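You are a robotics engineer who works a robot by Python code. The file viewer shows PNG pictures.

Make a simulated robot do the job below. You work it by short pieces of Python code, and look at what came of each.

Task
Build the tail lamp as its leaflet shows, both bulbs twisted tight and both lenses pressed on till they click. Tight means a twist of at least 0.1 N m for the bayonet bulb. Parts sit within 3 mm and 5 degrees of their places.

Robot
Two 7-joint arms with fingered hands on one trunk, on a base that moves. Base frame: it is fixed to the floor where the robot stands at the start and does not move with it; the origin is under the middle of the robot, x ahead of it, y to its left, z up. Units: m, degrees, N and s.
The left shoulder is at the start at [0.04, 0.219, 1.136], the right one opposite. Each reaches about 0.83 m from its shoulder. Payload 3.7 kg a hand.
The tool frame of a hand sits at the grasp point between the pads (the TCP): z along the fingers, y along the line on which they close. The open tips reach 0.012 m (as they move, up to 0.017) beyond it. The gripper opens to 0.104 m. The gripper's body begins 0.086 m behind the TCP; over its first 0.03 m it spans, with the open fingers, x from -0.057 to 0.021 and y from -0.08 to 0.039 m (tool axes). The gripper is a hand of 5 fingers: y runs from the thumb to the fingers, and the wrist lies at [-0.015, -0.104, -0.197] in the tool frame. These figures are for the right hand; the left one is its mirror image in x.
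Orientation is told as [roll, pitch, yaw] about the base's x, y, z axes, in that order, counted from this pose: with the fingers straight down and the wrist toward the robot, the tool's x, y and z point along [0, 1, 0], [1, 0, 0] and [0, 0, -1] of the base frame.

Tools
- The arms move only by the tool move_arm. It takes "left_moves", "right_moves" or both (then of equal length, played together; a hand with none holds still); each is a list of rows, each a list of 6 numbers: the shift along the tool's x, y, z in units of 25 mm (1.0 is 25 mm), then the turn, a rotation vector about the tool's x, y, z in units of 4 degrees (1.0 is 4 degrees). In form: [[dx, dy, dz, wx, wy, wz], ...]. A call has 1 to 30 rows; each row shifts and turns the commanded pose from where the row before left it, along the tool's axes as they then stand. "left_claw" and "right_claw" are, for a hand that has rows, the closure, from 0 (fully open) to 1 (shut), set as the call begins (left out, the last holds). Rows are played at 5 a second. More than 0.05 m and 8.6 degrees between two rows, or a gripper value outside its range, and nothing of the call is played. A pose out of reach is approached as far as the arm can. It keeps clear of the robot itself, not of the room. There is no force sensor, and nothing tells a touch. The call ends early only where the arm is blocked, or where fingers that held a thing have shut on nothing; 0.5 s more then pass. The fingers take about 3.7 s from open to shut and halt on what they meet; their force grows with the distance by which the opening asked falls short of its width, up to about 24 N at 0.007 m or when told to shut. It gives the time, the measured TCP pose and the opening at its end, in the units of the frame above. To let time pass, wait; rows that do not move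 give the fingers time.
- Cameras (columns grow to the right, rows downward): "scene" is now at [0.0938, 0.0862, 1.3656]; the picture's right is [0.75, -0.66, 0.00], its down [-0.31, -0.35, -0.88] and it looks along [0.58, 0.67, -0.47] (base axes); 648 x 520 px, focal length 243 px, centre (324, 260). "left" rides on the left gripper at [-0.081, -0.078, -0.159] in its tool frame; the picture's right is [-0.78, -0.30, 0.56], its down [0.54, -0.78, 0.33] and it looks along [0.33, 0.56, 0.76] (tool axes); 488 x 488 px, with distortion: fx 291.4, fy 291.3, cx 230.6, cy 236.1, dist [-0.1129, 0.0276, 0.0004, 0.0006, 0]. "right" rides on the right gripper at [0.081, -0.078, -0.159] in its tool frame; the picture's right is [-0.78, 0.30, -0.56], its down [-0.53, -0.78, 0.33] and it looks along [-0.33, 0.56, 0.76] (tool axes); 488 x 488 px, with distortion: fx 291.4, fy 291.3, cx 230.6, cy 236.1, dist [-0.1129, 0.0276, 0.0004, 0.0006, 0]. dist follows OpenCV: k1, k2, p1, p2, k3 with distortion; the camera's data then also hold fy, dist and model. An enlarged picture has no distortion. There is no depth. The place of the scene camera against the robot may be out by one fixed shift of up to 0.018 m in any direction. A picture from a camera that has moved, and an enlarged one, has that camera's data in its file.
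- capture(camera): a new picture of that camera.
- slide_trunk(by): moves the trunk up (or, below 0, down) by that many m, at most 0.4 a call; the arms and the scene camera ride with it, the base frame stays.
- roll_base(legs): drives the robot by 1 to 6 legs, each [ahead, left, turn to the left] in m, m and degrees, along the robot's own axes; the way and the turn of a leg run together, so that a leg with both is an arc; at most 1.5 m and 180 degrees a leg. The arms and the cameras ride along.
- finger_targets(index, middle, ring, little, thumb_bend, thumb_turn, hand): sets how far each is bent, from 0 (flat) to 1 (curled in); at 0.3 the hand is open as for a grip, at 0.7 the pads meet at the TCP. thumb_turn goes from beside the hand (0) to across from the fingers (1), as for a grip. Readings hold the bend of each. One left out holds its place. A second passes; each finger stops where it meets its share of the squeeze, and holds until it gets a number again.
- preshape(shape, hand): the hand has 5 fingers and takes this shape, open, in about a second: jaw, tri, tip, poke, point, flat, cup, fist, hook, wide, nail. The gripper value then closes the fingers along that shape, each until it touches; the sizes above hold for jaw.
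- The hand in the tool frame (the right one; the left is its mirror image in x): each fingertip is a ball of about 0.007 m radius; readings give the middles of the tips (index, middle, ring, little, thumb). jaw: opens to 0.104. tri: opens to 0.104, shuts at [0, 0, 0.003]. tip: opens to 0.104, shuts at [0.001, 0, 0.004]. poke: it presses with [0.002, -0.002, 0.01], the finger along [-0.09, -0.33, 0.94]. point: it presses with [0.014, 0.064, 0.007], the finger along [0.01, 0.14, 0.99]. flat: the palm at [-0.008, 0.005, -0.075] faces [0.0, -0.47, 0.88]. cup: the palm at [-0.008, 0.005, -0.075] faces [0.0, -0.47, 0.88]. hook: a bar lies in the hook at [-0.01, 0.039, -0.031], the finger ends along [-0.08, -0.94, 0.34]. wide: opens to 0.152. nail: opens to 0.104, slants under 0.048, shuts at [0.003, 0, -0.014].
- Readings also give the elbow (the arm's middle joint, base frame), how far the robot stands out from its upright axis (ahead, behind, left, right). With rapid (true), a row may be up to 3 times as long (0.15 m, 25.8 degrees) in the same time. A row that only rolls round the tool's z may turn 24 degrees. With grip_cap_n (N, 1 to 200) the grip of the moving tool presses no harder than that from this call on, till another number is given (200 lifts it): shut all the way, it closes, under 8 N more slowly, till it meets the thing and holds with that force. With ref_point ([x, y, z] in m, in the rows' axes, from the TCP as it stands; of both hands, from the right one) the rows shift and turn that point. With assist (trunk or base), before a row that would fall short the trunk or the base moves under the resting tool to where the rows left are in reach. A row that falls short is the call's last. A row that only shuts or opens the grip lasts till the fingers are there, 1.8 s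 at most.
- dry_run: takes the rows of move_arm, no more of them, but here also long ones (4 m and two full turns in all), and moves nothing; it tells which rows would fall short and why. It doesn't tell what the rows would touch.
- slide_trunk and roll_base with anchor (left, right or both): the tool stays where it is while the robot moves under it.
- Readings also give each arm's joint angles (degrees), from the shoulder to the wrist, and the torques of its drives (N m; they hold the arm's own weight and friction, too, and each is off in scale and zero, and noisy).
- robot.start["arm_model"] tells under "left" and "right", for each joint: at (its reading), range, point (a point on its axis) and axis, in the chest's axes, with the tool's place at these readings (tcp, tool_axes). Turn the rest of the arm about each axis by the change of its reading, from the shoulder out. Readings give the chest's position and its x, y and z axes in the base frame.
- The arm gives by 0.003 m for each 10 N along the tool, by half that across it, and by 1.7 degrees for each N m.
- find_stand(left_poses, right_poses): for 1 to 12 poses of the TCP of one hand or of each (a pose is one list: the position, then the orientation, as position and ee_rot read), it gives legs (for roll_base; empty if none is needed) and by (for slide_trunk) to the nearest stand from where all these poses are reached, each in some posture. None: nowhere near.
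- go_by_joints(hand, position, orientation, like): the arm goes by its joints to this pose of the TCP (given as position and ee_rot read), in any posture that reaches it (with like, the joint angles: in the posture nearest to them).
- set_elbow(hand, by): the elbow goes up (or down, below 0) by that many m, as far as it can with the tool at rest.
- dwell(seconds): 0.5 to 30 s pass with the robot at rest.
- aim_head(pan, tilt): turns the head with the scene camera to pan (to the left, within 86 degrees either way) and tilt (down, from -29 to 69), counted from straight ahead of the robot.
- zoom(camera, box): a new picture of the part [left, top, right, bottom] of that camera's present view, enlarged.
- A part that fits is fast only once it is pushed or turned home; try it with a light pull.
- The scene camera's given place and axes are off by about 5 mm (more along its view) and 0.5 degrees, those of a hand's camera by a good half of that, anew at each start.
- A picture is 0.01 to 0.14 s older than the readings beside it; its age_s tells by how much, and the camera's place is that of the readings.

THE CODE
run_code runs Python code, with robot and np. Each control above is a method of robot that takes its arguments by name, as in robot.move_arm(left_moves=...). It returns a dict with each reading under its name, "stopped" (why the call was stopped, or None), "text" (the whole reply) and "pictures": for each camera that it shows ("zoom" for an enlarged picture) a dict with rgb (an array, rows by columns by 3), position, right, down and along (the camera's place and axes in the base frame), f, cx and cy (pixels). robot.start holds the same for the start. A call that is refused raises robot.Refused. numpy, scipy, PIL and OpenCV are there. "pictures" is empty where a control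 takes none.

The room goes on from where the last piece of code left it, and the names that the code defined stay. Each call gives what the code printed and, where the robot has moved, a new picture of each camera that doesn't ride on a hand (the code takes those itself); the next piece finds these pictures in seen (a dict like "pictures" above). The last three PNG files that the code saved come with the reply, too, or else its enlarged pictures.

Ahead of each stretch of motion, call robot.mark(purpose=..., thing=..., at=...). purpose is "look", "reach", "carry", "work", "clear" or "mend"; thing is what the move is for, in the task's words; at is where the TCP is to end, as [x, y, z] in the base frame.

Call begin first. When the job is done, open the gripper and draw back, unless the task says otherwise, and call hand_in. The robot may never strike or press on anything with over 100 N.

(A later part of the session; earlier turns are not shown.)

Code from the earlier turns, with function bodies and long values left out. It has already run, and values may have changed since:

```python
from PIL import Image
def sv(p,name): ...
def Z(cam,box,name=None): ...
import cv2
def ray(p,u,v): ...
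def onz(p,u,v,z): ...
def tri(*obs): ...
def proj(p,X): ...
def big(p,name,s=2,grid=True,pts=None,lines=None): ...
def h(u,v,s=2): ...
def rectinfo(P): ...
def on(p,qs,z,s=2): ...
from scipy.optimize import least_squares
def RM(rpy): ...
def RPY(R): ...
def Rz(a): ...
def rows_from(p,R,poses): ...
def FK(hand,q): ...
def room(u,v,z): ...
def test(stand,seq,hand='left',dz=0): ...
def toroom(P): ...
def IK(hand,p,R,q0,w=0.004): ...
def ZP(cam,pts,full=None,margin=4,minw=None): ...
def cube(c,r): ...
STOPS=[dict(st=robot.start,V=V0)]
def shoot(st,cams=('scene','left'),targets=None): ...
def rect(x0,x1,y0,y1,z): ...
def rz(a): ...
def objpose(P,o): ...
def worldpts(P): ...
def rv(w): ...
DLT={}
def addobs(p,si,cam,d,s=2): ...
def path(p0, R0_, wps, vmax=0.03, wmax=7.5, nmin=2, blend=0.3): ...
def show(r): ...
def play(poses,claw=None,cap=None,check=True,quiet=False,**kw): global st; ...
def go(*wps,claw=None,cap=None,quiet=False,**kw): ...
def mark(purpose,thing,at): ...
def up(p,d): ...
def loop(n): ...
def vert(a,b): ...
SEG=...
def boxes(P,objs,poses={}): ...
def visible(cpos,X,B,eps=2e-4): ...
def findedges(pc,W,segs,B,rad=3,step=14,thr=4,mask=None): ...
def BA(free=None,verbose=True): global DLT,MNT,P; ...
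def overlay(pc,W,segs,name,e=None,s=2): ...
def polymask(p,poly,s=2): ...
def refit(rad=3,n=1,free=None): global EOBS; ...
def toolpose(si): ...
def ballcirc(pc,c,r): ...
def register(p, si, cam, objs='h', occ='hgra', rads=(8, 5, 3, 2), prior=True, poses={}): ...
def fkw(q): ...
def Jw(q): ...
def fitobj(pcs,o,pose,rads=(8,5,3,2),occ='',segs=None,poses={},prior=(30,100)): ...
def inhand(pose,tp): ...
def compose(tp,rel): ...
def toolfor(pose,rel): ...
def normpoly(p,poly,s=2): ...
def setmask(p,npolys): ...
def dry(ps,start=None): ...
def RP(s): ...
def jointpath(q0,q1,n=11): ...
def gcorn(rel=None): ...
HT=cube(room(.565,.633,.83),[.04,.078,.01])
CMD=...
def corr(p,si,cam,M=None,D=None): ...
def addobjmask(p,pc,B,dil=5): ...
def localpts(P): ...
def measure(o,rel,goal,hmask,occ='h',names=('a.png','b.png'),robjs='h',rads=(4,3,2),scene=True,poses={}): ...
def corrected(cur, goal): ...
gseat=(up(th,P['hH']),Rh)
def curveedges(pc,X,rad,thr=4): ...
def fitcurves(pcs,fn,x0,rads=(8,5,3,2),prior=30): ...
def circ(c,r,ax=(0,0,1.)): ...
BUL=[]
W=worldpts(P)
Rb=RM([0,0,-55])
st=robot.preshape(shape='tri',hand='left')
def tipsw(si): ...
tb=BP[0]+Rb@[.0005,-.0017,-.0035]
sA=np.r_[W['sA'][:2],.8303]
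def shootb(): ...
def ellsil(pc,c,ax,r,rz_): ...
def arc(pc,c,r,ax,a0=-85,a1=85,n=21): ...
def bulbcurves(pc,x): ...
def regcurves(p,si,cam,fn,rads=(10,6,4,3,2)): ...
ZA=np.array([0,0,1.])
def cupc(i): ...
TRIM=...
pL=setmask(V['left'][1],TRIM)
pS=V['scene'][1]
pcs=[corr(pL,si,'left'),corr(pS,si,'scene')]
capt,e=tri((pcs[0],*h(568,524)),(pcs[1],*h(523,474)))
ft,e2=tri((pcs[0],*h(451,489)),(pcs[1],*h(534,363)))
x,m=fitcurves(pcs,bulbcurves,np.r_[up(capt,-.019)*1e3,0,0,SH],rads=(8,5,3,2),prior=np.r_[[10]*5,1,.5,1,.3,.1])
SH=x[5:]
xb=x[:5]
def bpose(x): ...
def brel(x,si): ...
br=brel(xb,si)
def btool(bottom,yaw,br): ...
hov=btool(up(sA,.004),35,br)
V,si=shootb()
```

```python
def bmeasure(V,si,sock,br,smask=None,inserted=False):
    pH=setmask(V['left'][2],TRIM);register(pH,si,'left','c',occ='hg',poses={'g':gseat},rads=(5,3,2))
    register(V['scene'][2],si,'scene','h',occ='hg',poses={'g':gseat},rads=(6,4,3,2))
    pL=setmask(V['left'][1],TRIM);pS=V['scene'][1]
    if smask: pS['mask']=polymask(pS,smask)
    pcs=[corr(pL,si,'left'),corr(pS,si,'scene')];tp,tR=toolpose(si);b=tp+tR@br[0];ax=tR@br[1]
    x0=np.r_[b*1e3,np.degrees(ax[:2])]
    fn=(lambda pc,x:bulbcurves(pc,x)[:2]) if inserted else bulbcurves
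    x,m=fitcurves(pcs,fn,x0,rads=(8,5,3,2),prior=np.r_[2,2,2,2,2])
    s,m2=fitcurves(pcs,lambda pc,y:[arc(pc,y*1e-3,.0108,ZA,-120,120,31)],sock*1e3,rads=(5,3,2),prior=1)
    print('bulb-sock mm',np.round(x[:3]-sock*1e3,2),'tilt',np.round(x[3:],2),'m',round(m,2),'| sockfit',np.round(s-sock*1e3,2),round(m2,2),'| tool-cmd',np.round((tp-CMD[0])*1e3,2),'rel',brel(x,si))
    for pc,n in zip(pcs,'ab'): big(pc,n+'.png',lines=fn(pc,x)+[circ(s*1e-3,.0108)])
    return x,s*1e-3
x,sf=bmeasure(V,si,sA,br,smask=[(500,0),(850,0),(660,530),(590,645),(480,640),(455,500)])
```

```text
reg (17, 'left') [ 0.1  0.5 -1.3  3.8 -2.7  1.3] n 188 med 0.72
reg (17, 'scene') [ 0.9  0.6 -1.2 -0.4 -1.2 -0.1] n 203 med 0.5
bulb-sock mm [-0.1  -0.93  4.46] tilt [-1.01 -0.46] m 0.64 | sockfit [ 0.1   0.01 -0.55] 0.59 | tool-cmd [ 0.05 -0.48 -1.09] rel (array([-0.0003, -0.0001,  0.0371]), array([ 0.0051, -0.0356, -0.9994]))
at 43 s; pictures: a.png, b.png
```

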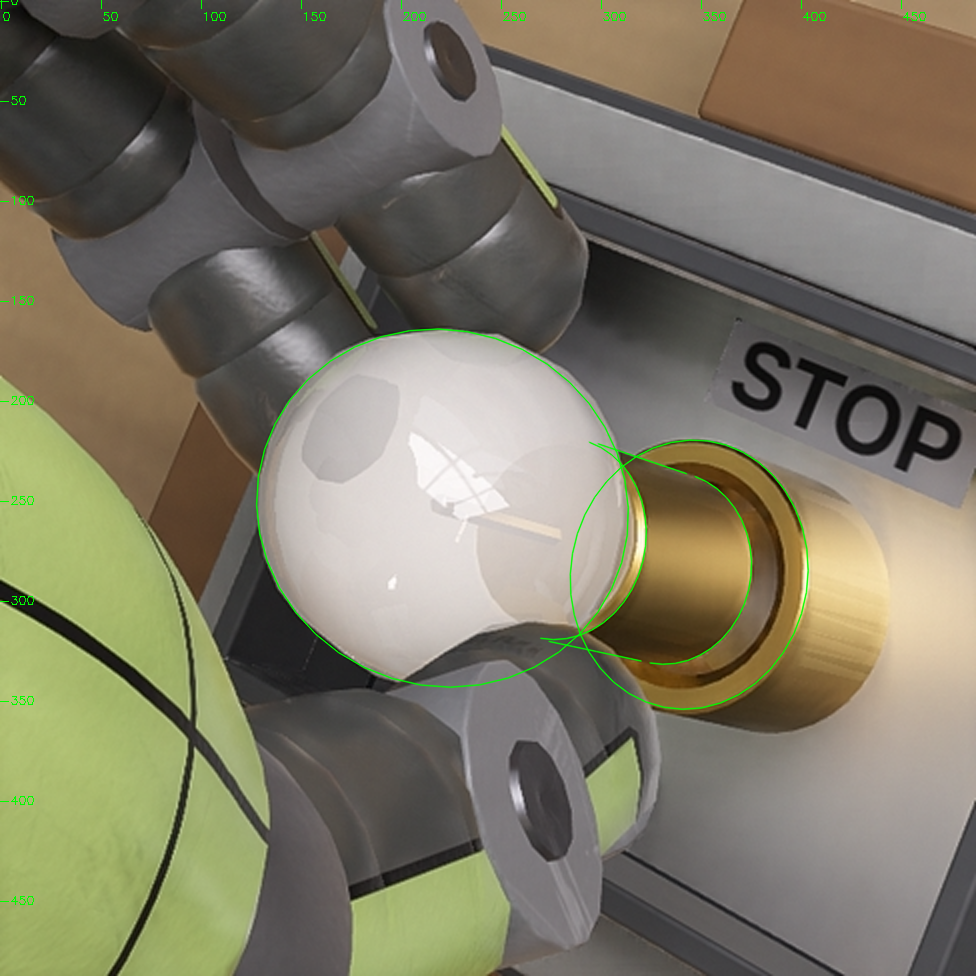

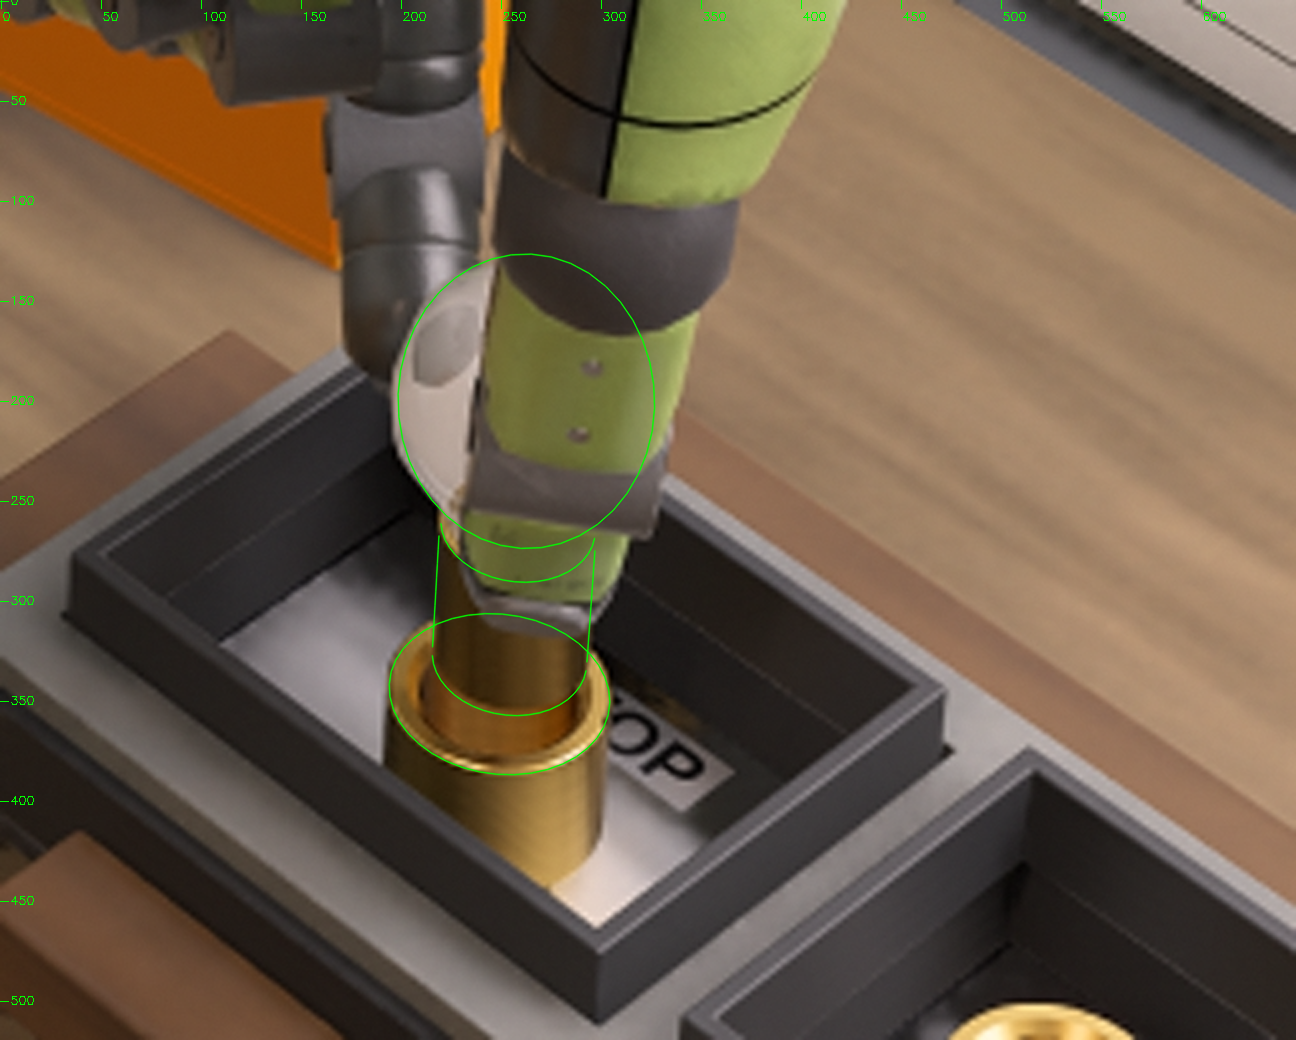

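```python
pc=corr(V['left'][1],si,'left')
print('socket foot z',fitcurves([pc],lambda pc,y:[arc(pc,np.r_[sf[:2],y[0]*1e-3],.0108,ZA,-70,70)],[814.5],rads=(8,5,3,2)))
b,ax=bpose(x);Q=rv(np.cross(ax,ZA)*0.6);c1=b+Q@(CMD[0]-b)+[.0001,.0007,0];Rn=Q@CMD[1]
go((up(c1,-.003),Rn),(up(c1,-.018),Rn),vmax=0.004)
br=brel(x,si)
V,si=shootb();x,sf=bmeasure(V,si,sA,br,smask=[(500,0),(850,0),(660,530),(590,645),(480,640),(455,500)],inserted=True)
```

```text
socket foot z (array([813.3823]), 0.8489165957522686)
t 45.1 stopped None | pos [0.7171, 0.4947, 0.8548] rot [0.0, 1.8, 34.9] gap 0.0153
  read-cmd mm [-0.1 -0.6 -0.1] deg [-0.09 -0.14 -0.1 ] chest z 1.1357
  q [38.6, 56.2, -33.6, 98.4, 31.1, -92.6, 71.2] tau [9.67, 7.56, 5.63, 1.94, -0.76, 0.41, 0.12]
  bend [0.65, 0.64, 1.0, 1.0, 0.63, 1.0] tips [[-0.0095, 0.0142, 0.0037], [0.0093, 0.0139, 0.004], [0.0255, -0.004, -0.0655], [0.0372, -0.0055, -0.0713], [0.0001, -0.018, 0.0031]]
reg (18, 'left') [-0.2 -0.2 -0.7  3.2 -2.6  3.3] n 180 med 0.66
reg (18, 'scene') [ 0.6  0.1 -1.1 -1.3 -1.5  1.7] n 198 med 0.46
bulb-sock mm [  0.12   0.18 -14.29] tilt [-0.74 -0.76] m 0.55 | sockfit [-0.1   0.21 -0.19] 0.22 | tool-cmd [-0.27 -0.8  -0.88] rel (array([0.0001, 0.0007, 0.0381]), array([-0.0022, -0.0456, -0.999 ]))
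at 45 s; pictures: scene, a.png, b.png
```

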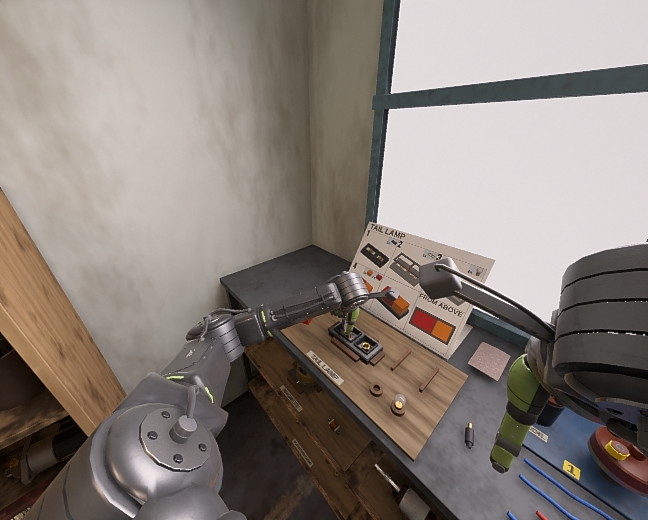

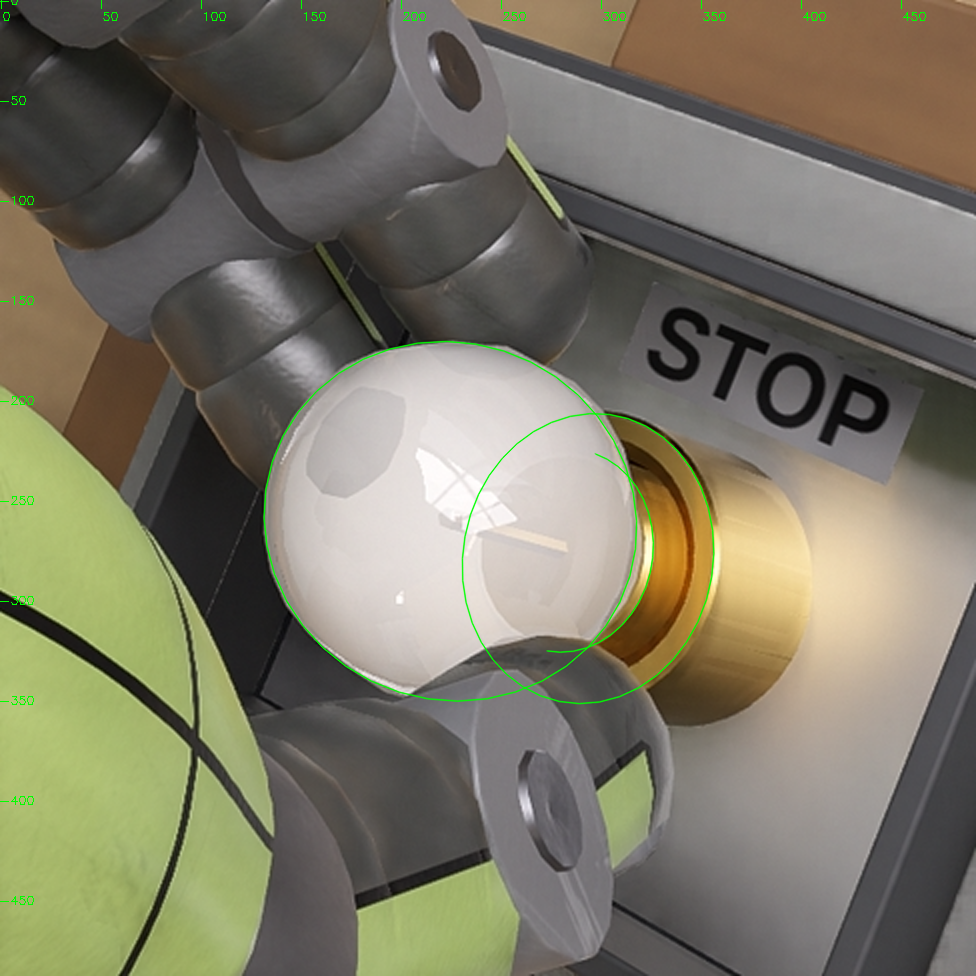

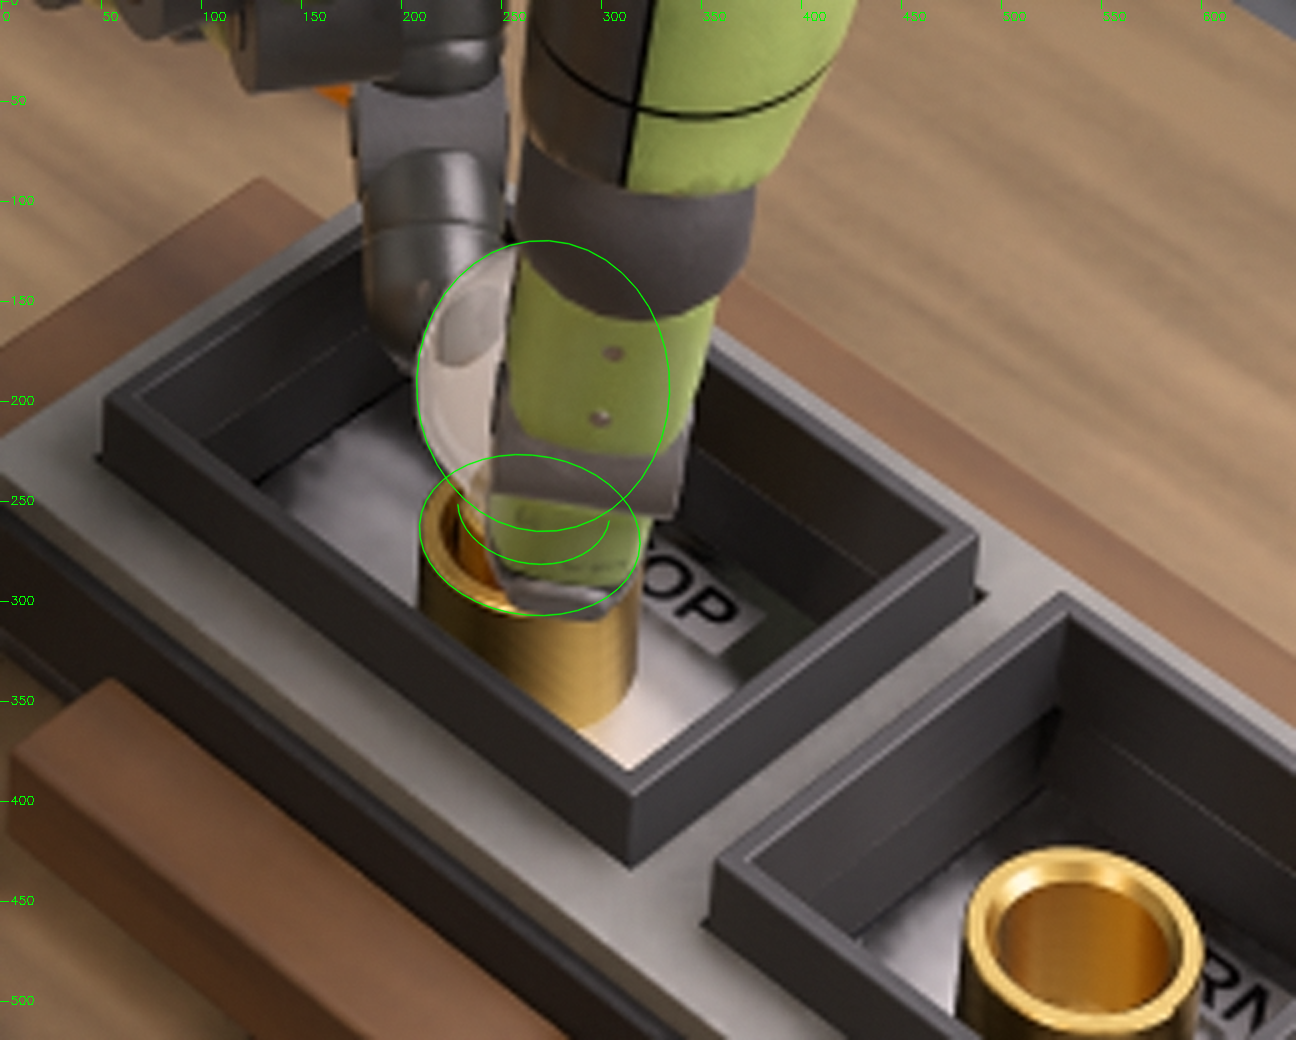

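```python
br=brel(x,si);TA=[st['left_joint torques']]
mark('work','first bulb',up(CMD[0],-.0045))
go((up(CMD[0],-.0045),CMD[1]),vmax=0.002)
V,si=shootb();x,sf=bmeasure(V,si,sA,br,smask=[(520,0),(860,0),(690,510),(620,625),(500,620),(480,480)],inserted=True)
def enh(p,name,c=None,r=110,s=4):
    im=np.asarray(p['rgb']).astype(float)
    if c is not None:
        u,v=np.round(c).astype(int);im=im[max(v-r,0):v+r,max(u-r,0):u+r]
    lo,hi=np.percentile(im,1),np.percentile(im,99.5);im=np.clip((im-lo)/(hi-lo),0,1)*255
    im=cv2.resize(im.astype(np.uint8),None,fx=s,fy=s,interpolation=cv2.INTER_CUBIC)
    if name: Image.fromarray(im).save(name)
    return im
def fil(V,si,x):
    pc=corr(V['left'][3],si,'left');b,ax=bpose(x);return enh(pc,None,proj(pc,b+ax*.031)[0],70,3)
big(V['left'][3],'c.png');FI=[fil(V,si,x)]
```

```text
t 46.2 stopped None | pos [0.7165, 0.4945, 0.853] rot [-0.1, 1.7, 34.9] gap 0.0163
  read-cmd mm [-0.7 -0.8  2.6] deg [-0.11 -0.28 -0.1 ] chest z 1.1353
  q [38.3, 56.1, -33.7, 98.2, 30.9, -92.2, 71.3] tau [7.93, 7.4, 4.57, 1.59, -0.34, 0.31, 0.08]
  bend [0.65, 0.65, 1.0, 1.0, 0.62, 1.0] tips [[-0.0086, 0.0143, 0.0036], [0.0093, 0.0139, 0.004], [0.0255, -0.004, -0.0655], [0.0372, -0.0055, -0.0713], [-0.0004, -0.017, 0.0028]]
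reg (19, 'left') [ 0.5  0.3 -1.   3.  -3.   1.8] n 178 med 0.62
reg (19, 'scene') [ 0.9  0.7 -0.9 -1.3 -0.8  1. ] n 200 med 0.49
bulb-sock mm [  0.09   0.37 -14.67] tilt [-0.37 -1.44] m 0.72 | sockfit [-0.14  0.15 -0.13] 0.26 | tool-cmd [-0.17 -0.57  1.59] rel (array([0.0003, 0.0004, 0.0364]), array([-0.0178, -0.045 , -0.9988]))
at 46 s; pictures: scene, a.png, b.png, c.png
```

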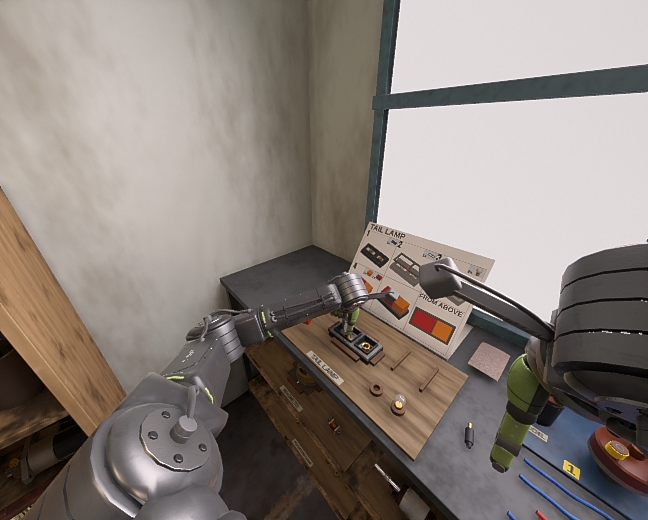

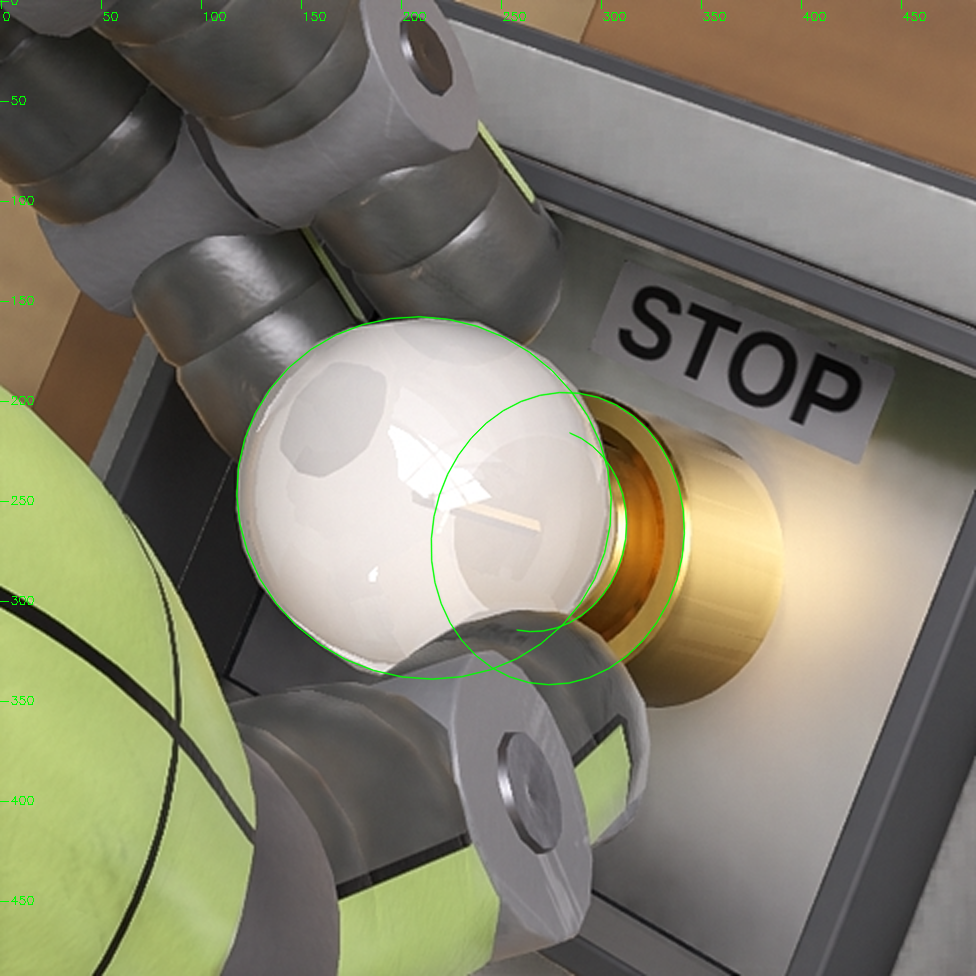

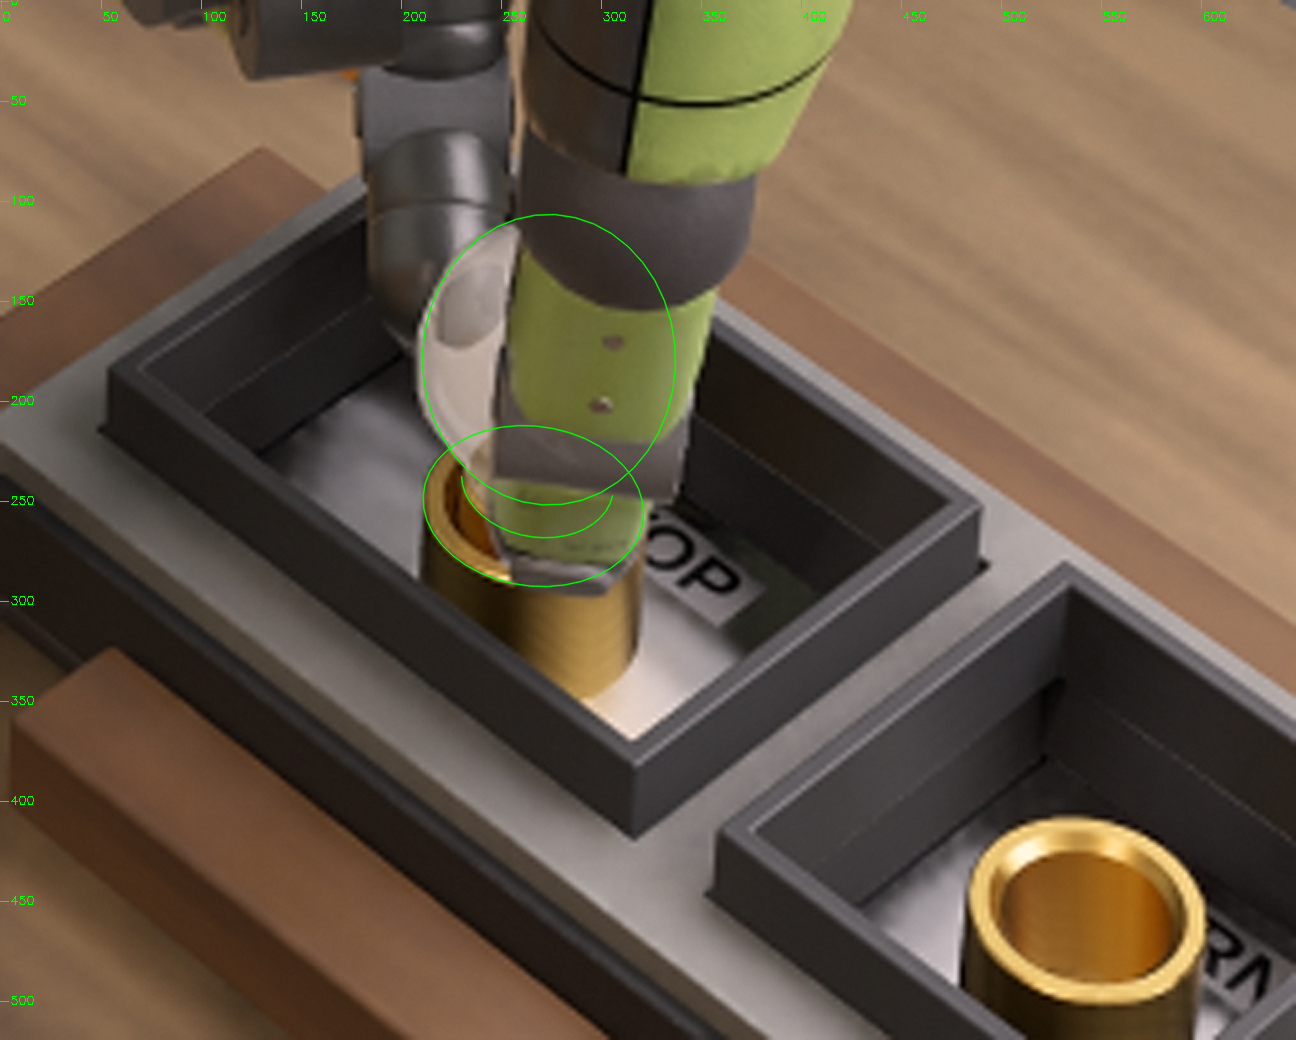

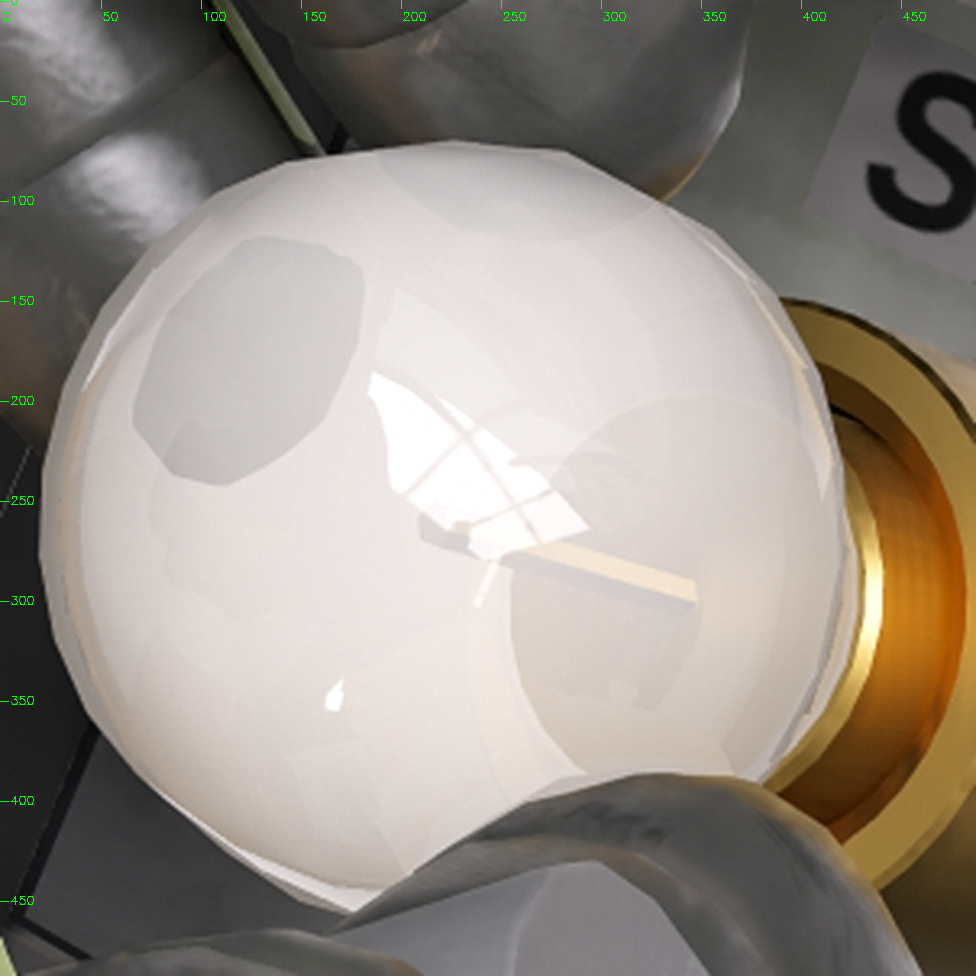

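```python
def twist(deg,gc,step=6,**kw):
    c=CMD[0]+CMD[1]@gc;n=int(np.ceil(abs(deg)/step))+1
    w=np.array([min(1,(i+1)/2.,(n-i)/2.) for i in range(n)]);a=np.cumsum(w)/w.sum()*deg
    return play([(c+rz(t)@(CMD[0]-c),rz(t)@CMD[1]) for t in a],**kw)
gc=br[0]+br[1]*.034;print(gc)
GBOX=None
def globe(name=None):
    p=Z('left',[220,283,266,329])
    if name: big(p,name,grid=False)
    return p
G=[globe('a.png')]
mark('work','first bulb',CMD[0])
twist(-45,gc);TA.append(st['left_joint torques'])
G.append(globe('b.png'))
V,si=shootb();big(V['scene'][1],'c.png')
```

```text
[ 0.0001 -0.0009  0.0041]
t 48.4 stopped None | pos [0.7171, 0.4947, 0.8521] rot [-0.1, 1.6, -9.8] gap 0.0165
  read-cmd mm [-0.2  0.1  1.7] deg [-0.29 -0.22  0.2 ] chest z 1.1351
  q [33.7, 67.4, -32.6, 95.6, 57.1, -62.5, 25.6] tau [6.91, 8.71, 4.85, 0.36, -0.1, 0.79, 0.04]
  bend [0.65, 0.65, 1.0, 1.0, 0.62, 1.0] tips [[-0.0091, 0.0142, 0.0035], [0.0084, 0.0134, 0.0041], [0.0255, -0.004, -0.0655], [0.0372, -0.0055, -0.0713], [-0.0012, -0.018, 0.0023]]
at 48 s; pictures: scene, a.png, b.png, c.png
```

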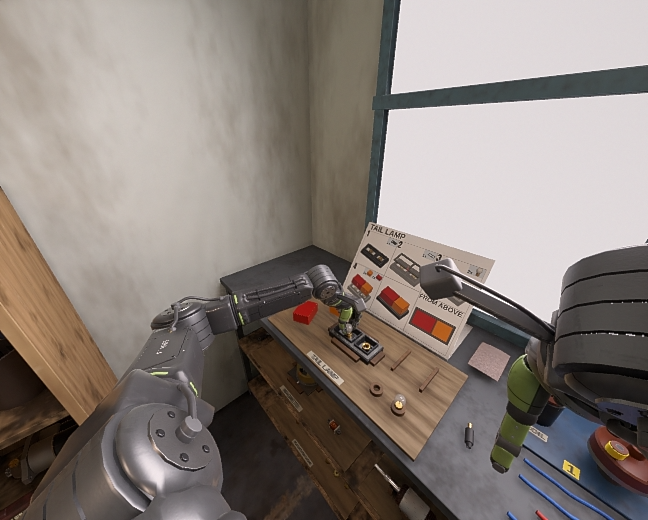

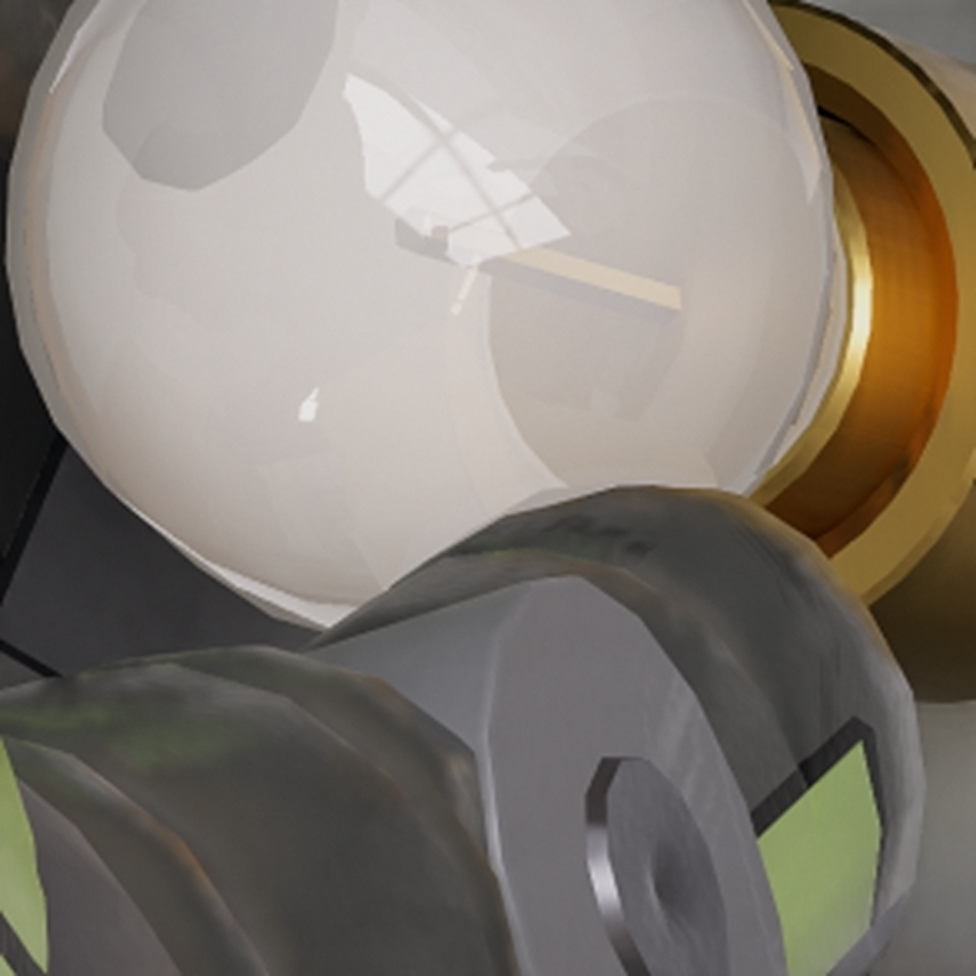

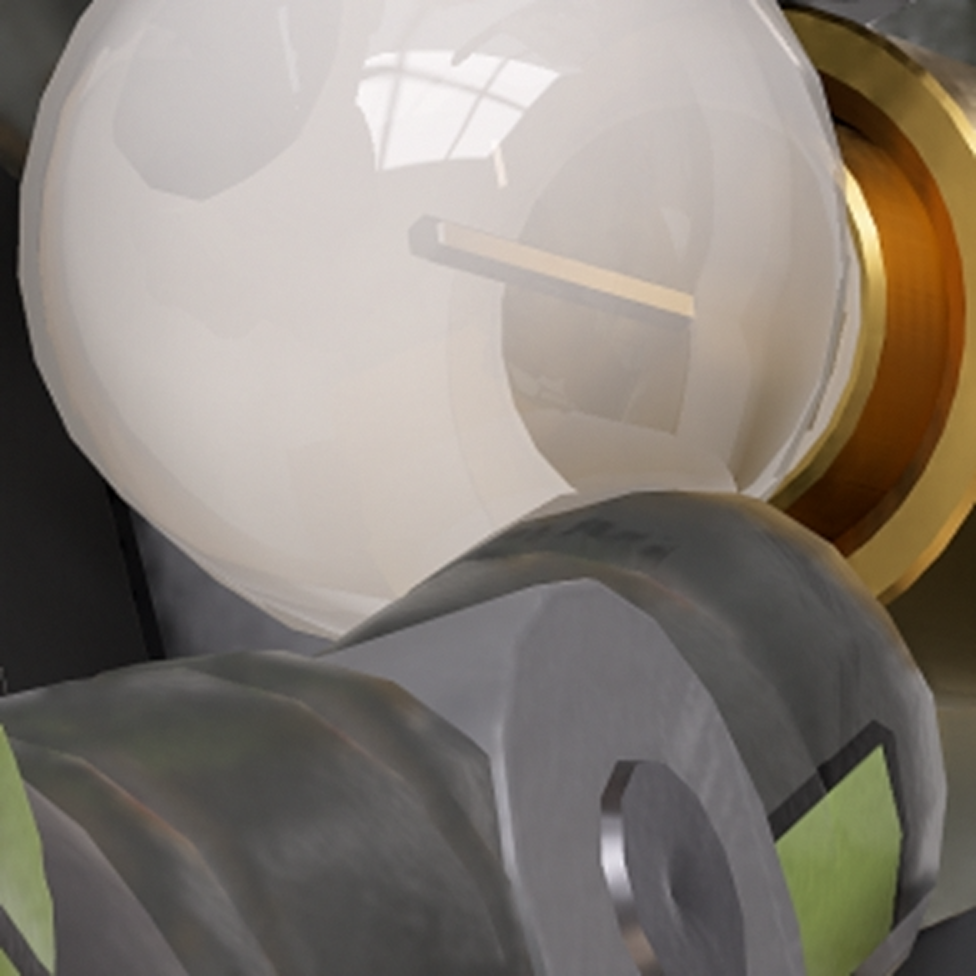

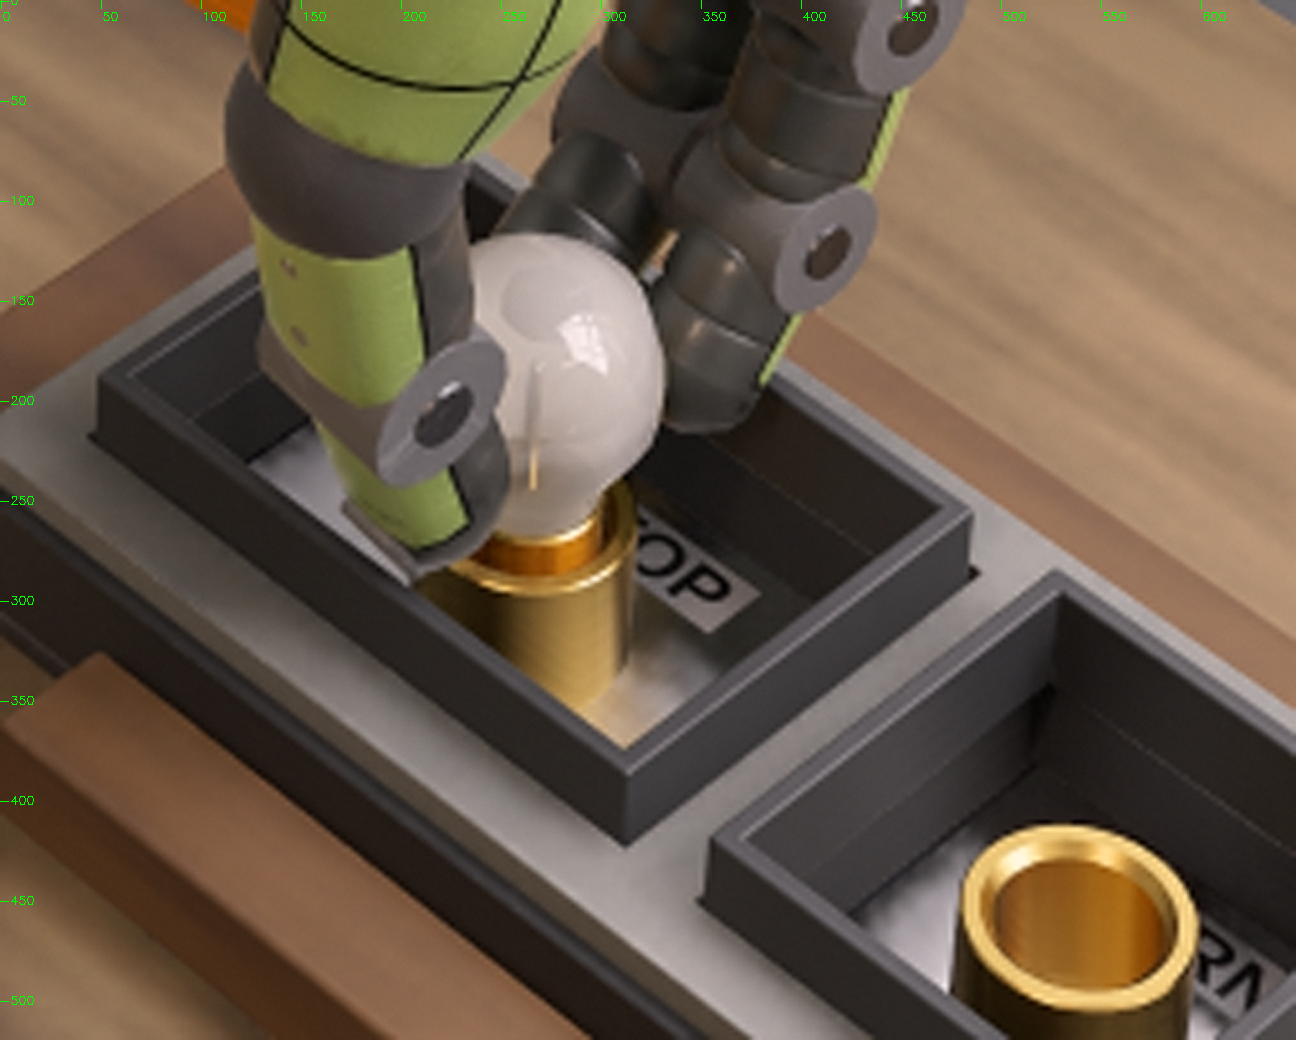

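```python
def globe(name=None):
    p=Z('left',[218,274,268,324])
    if name: big(p,name,grid=False)
    return p
def sceneh(name=None):
    p=Z('scene',[322,313,392,369])
    if name: big(p,name,grid=False)
    return p
G=[globe('a.png')]
twist(-40,gc);TA.append(st['left_joint torques'])
G.append(globe('b.png'))
V,si=shootb();sceneh('c.png')
```

```text
t 50.4 stopped None | pos [0.7173, 0.4949, 0.8518] rot [0.0, 1.7, -49.8] gap 0.0174
  read-cmd mm [0.4 0.9 1.4] deg [-0.22  0.01  0.2 ] chest z 1.1335
  q [38.5, 64.0, -31.0, 79.7, 87.2, -66.0, -34.2] tau [8.3, 7.75, 4.16, 1.34, 0.67, -0.02, 0.03]
  bend [0.64, 0.66, 1.0, 1.0, 0.62, 1.0] tips [[-0.0077, 0.0151, 0.0049], [0.0084, 0.0134, 0.0041], [0.0255, -0.004, -0.0655], [0.0372, -0.0055, -0.0713], [-0.0035, -0.0166, 0.0028]]
at 50 s; pictures: scene, a.png, b.png, c.png
```

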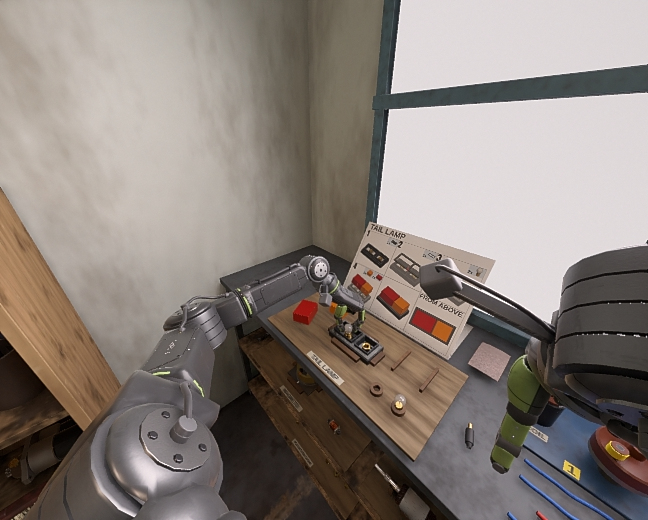

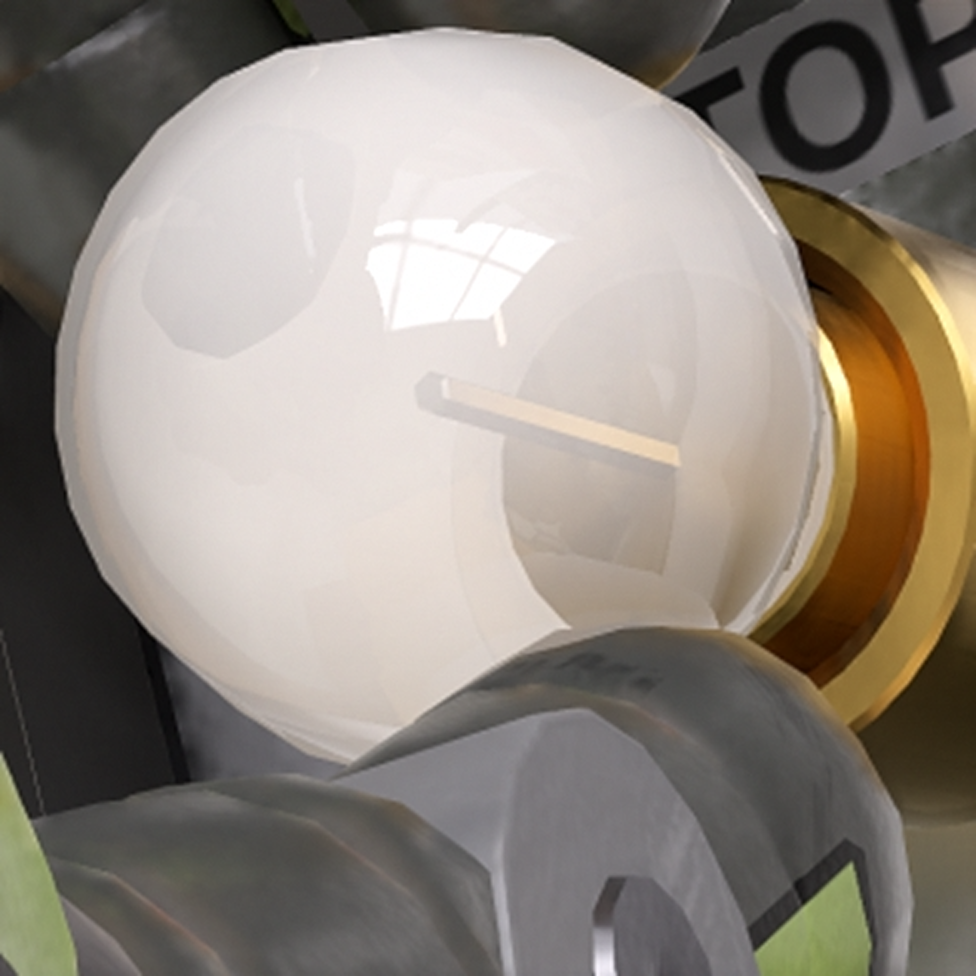

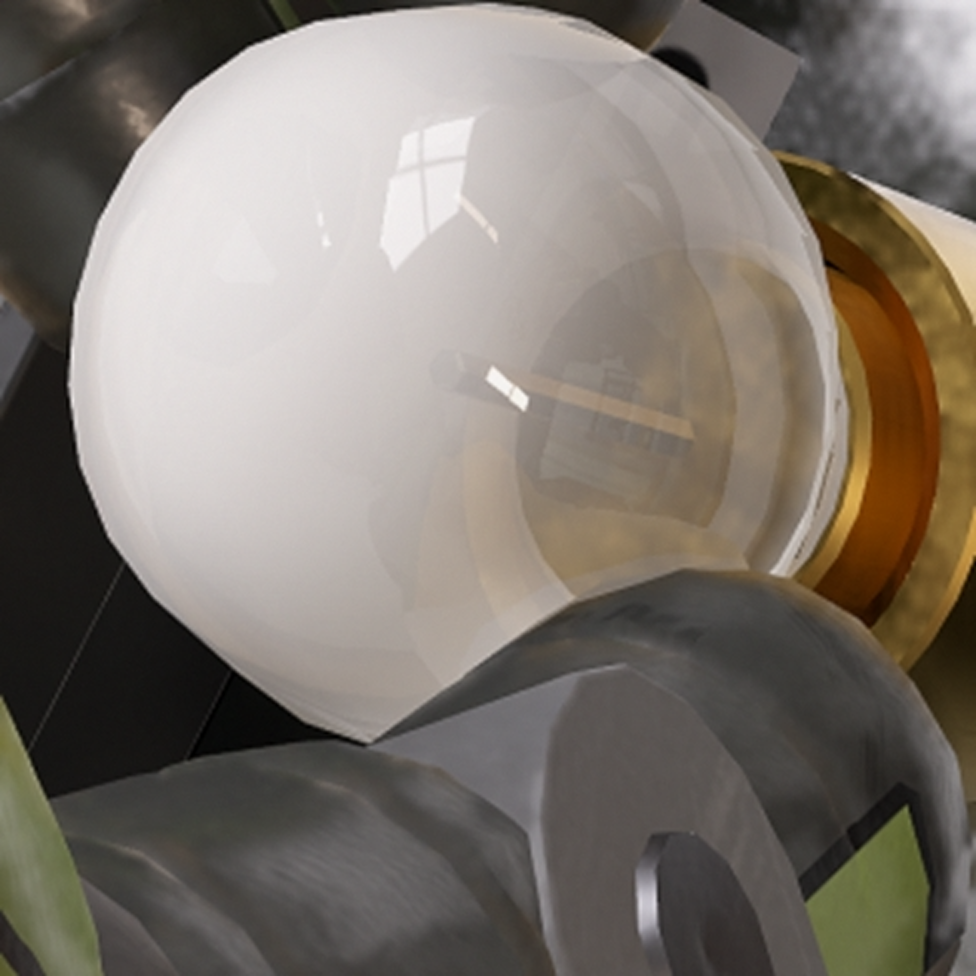

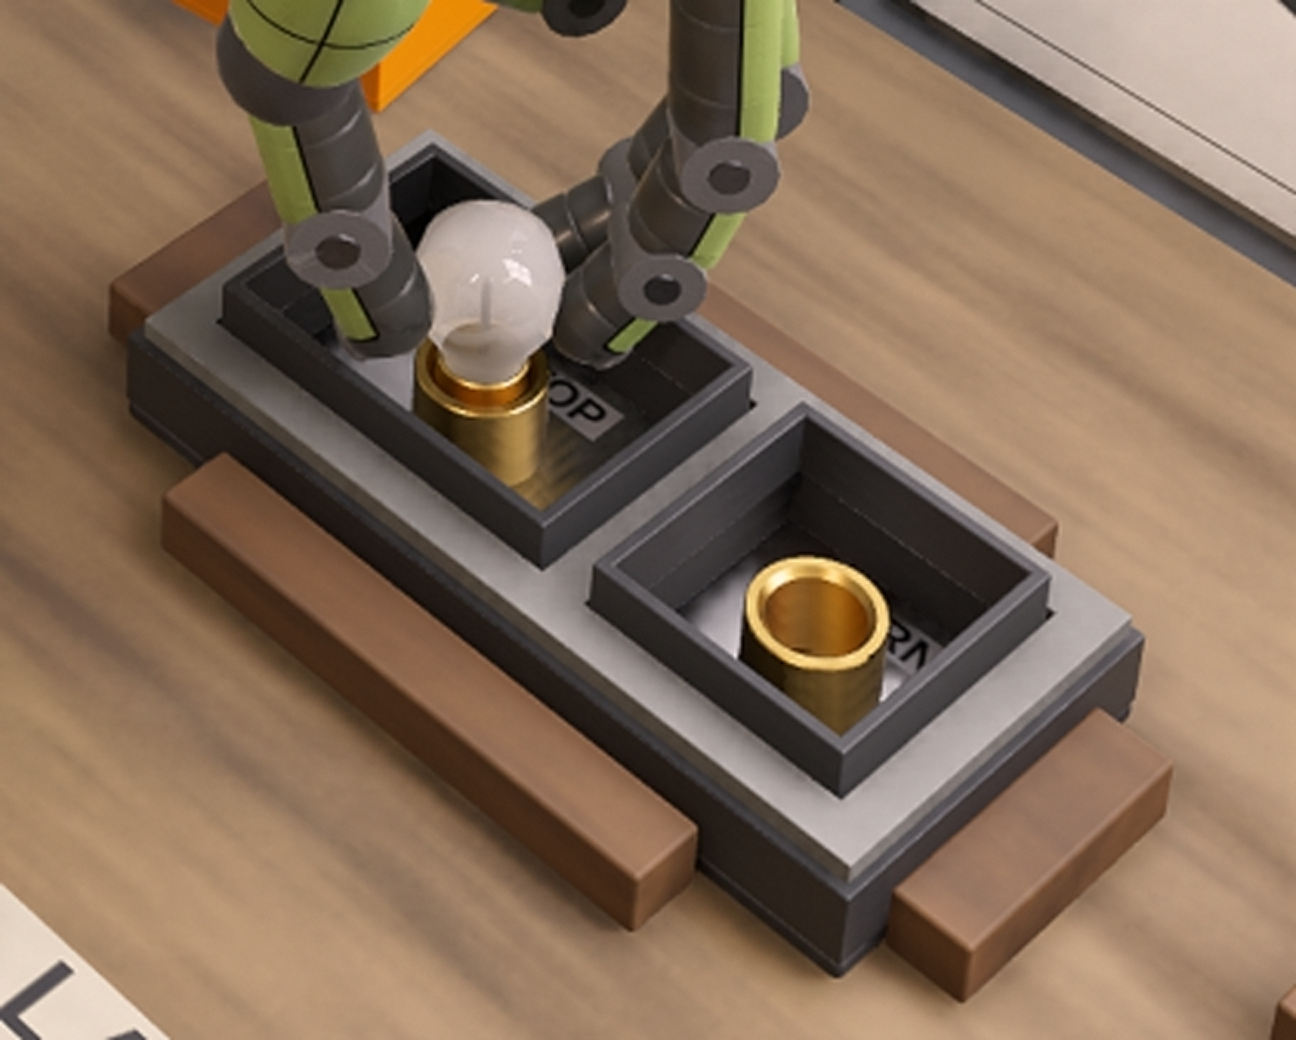

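```python
def filzoom(c=None,n=3):
    ims=[Z('left',[236,288,256,308]) for i in range(n)];p=ims[0];p['rgb']=np.mean([q['rgb'] for q in ims],0);return p
def crop(p,c,r,s):
    im=np.asarray(p['rgb']).astype(float);u,v=c;im=im[v-r:v+r,u-r:u+r]
    lo,hi=np.percentile(im,2),np.percentile(im,93);im=np.clip((im-lo)/(hi-lo),0,1)*255
    return cv2.resize(im.astype(np.uint8),None,fx=s,fy=s,interpolation=cv2.INTER_CUBIC)
Image.fromarray(np.vstack([np.hstack([crop(G[0],(220,197),30,8),crop(G[1],(228,186),30,8)]),np.hstack([crop(G[0],(325,228),30,8),crop(G[1],(332,217),30,8)])])).save('a.png')
F1=filzoom();big(F1,'b.png',grid=False)
print(np.array(TA))
```

```text
[[ 9.67  7.56  5.63  1.94 -0.76  0.41  0.12]
 [ 6.91  8.71  4.85  0.36 -0.1   0.79  0.04]
 [ 8.3   7.75  4.16  1.34  0.67 -0.02  0.03]]
at 50 s; pictures: a.png, b.png
```

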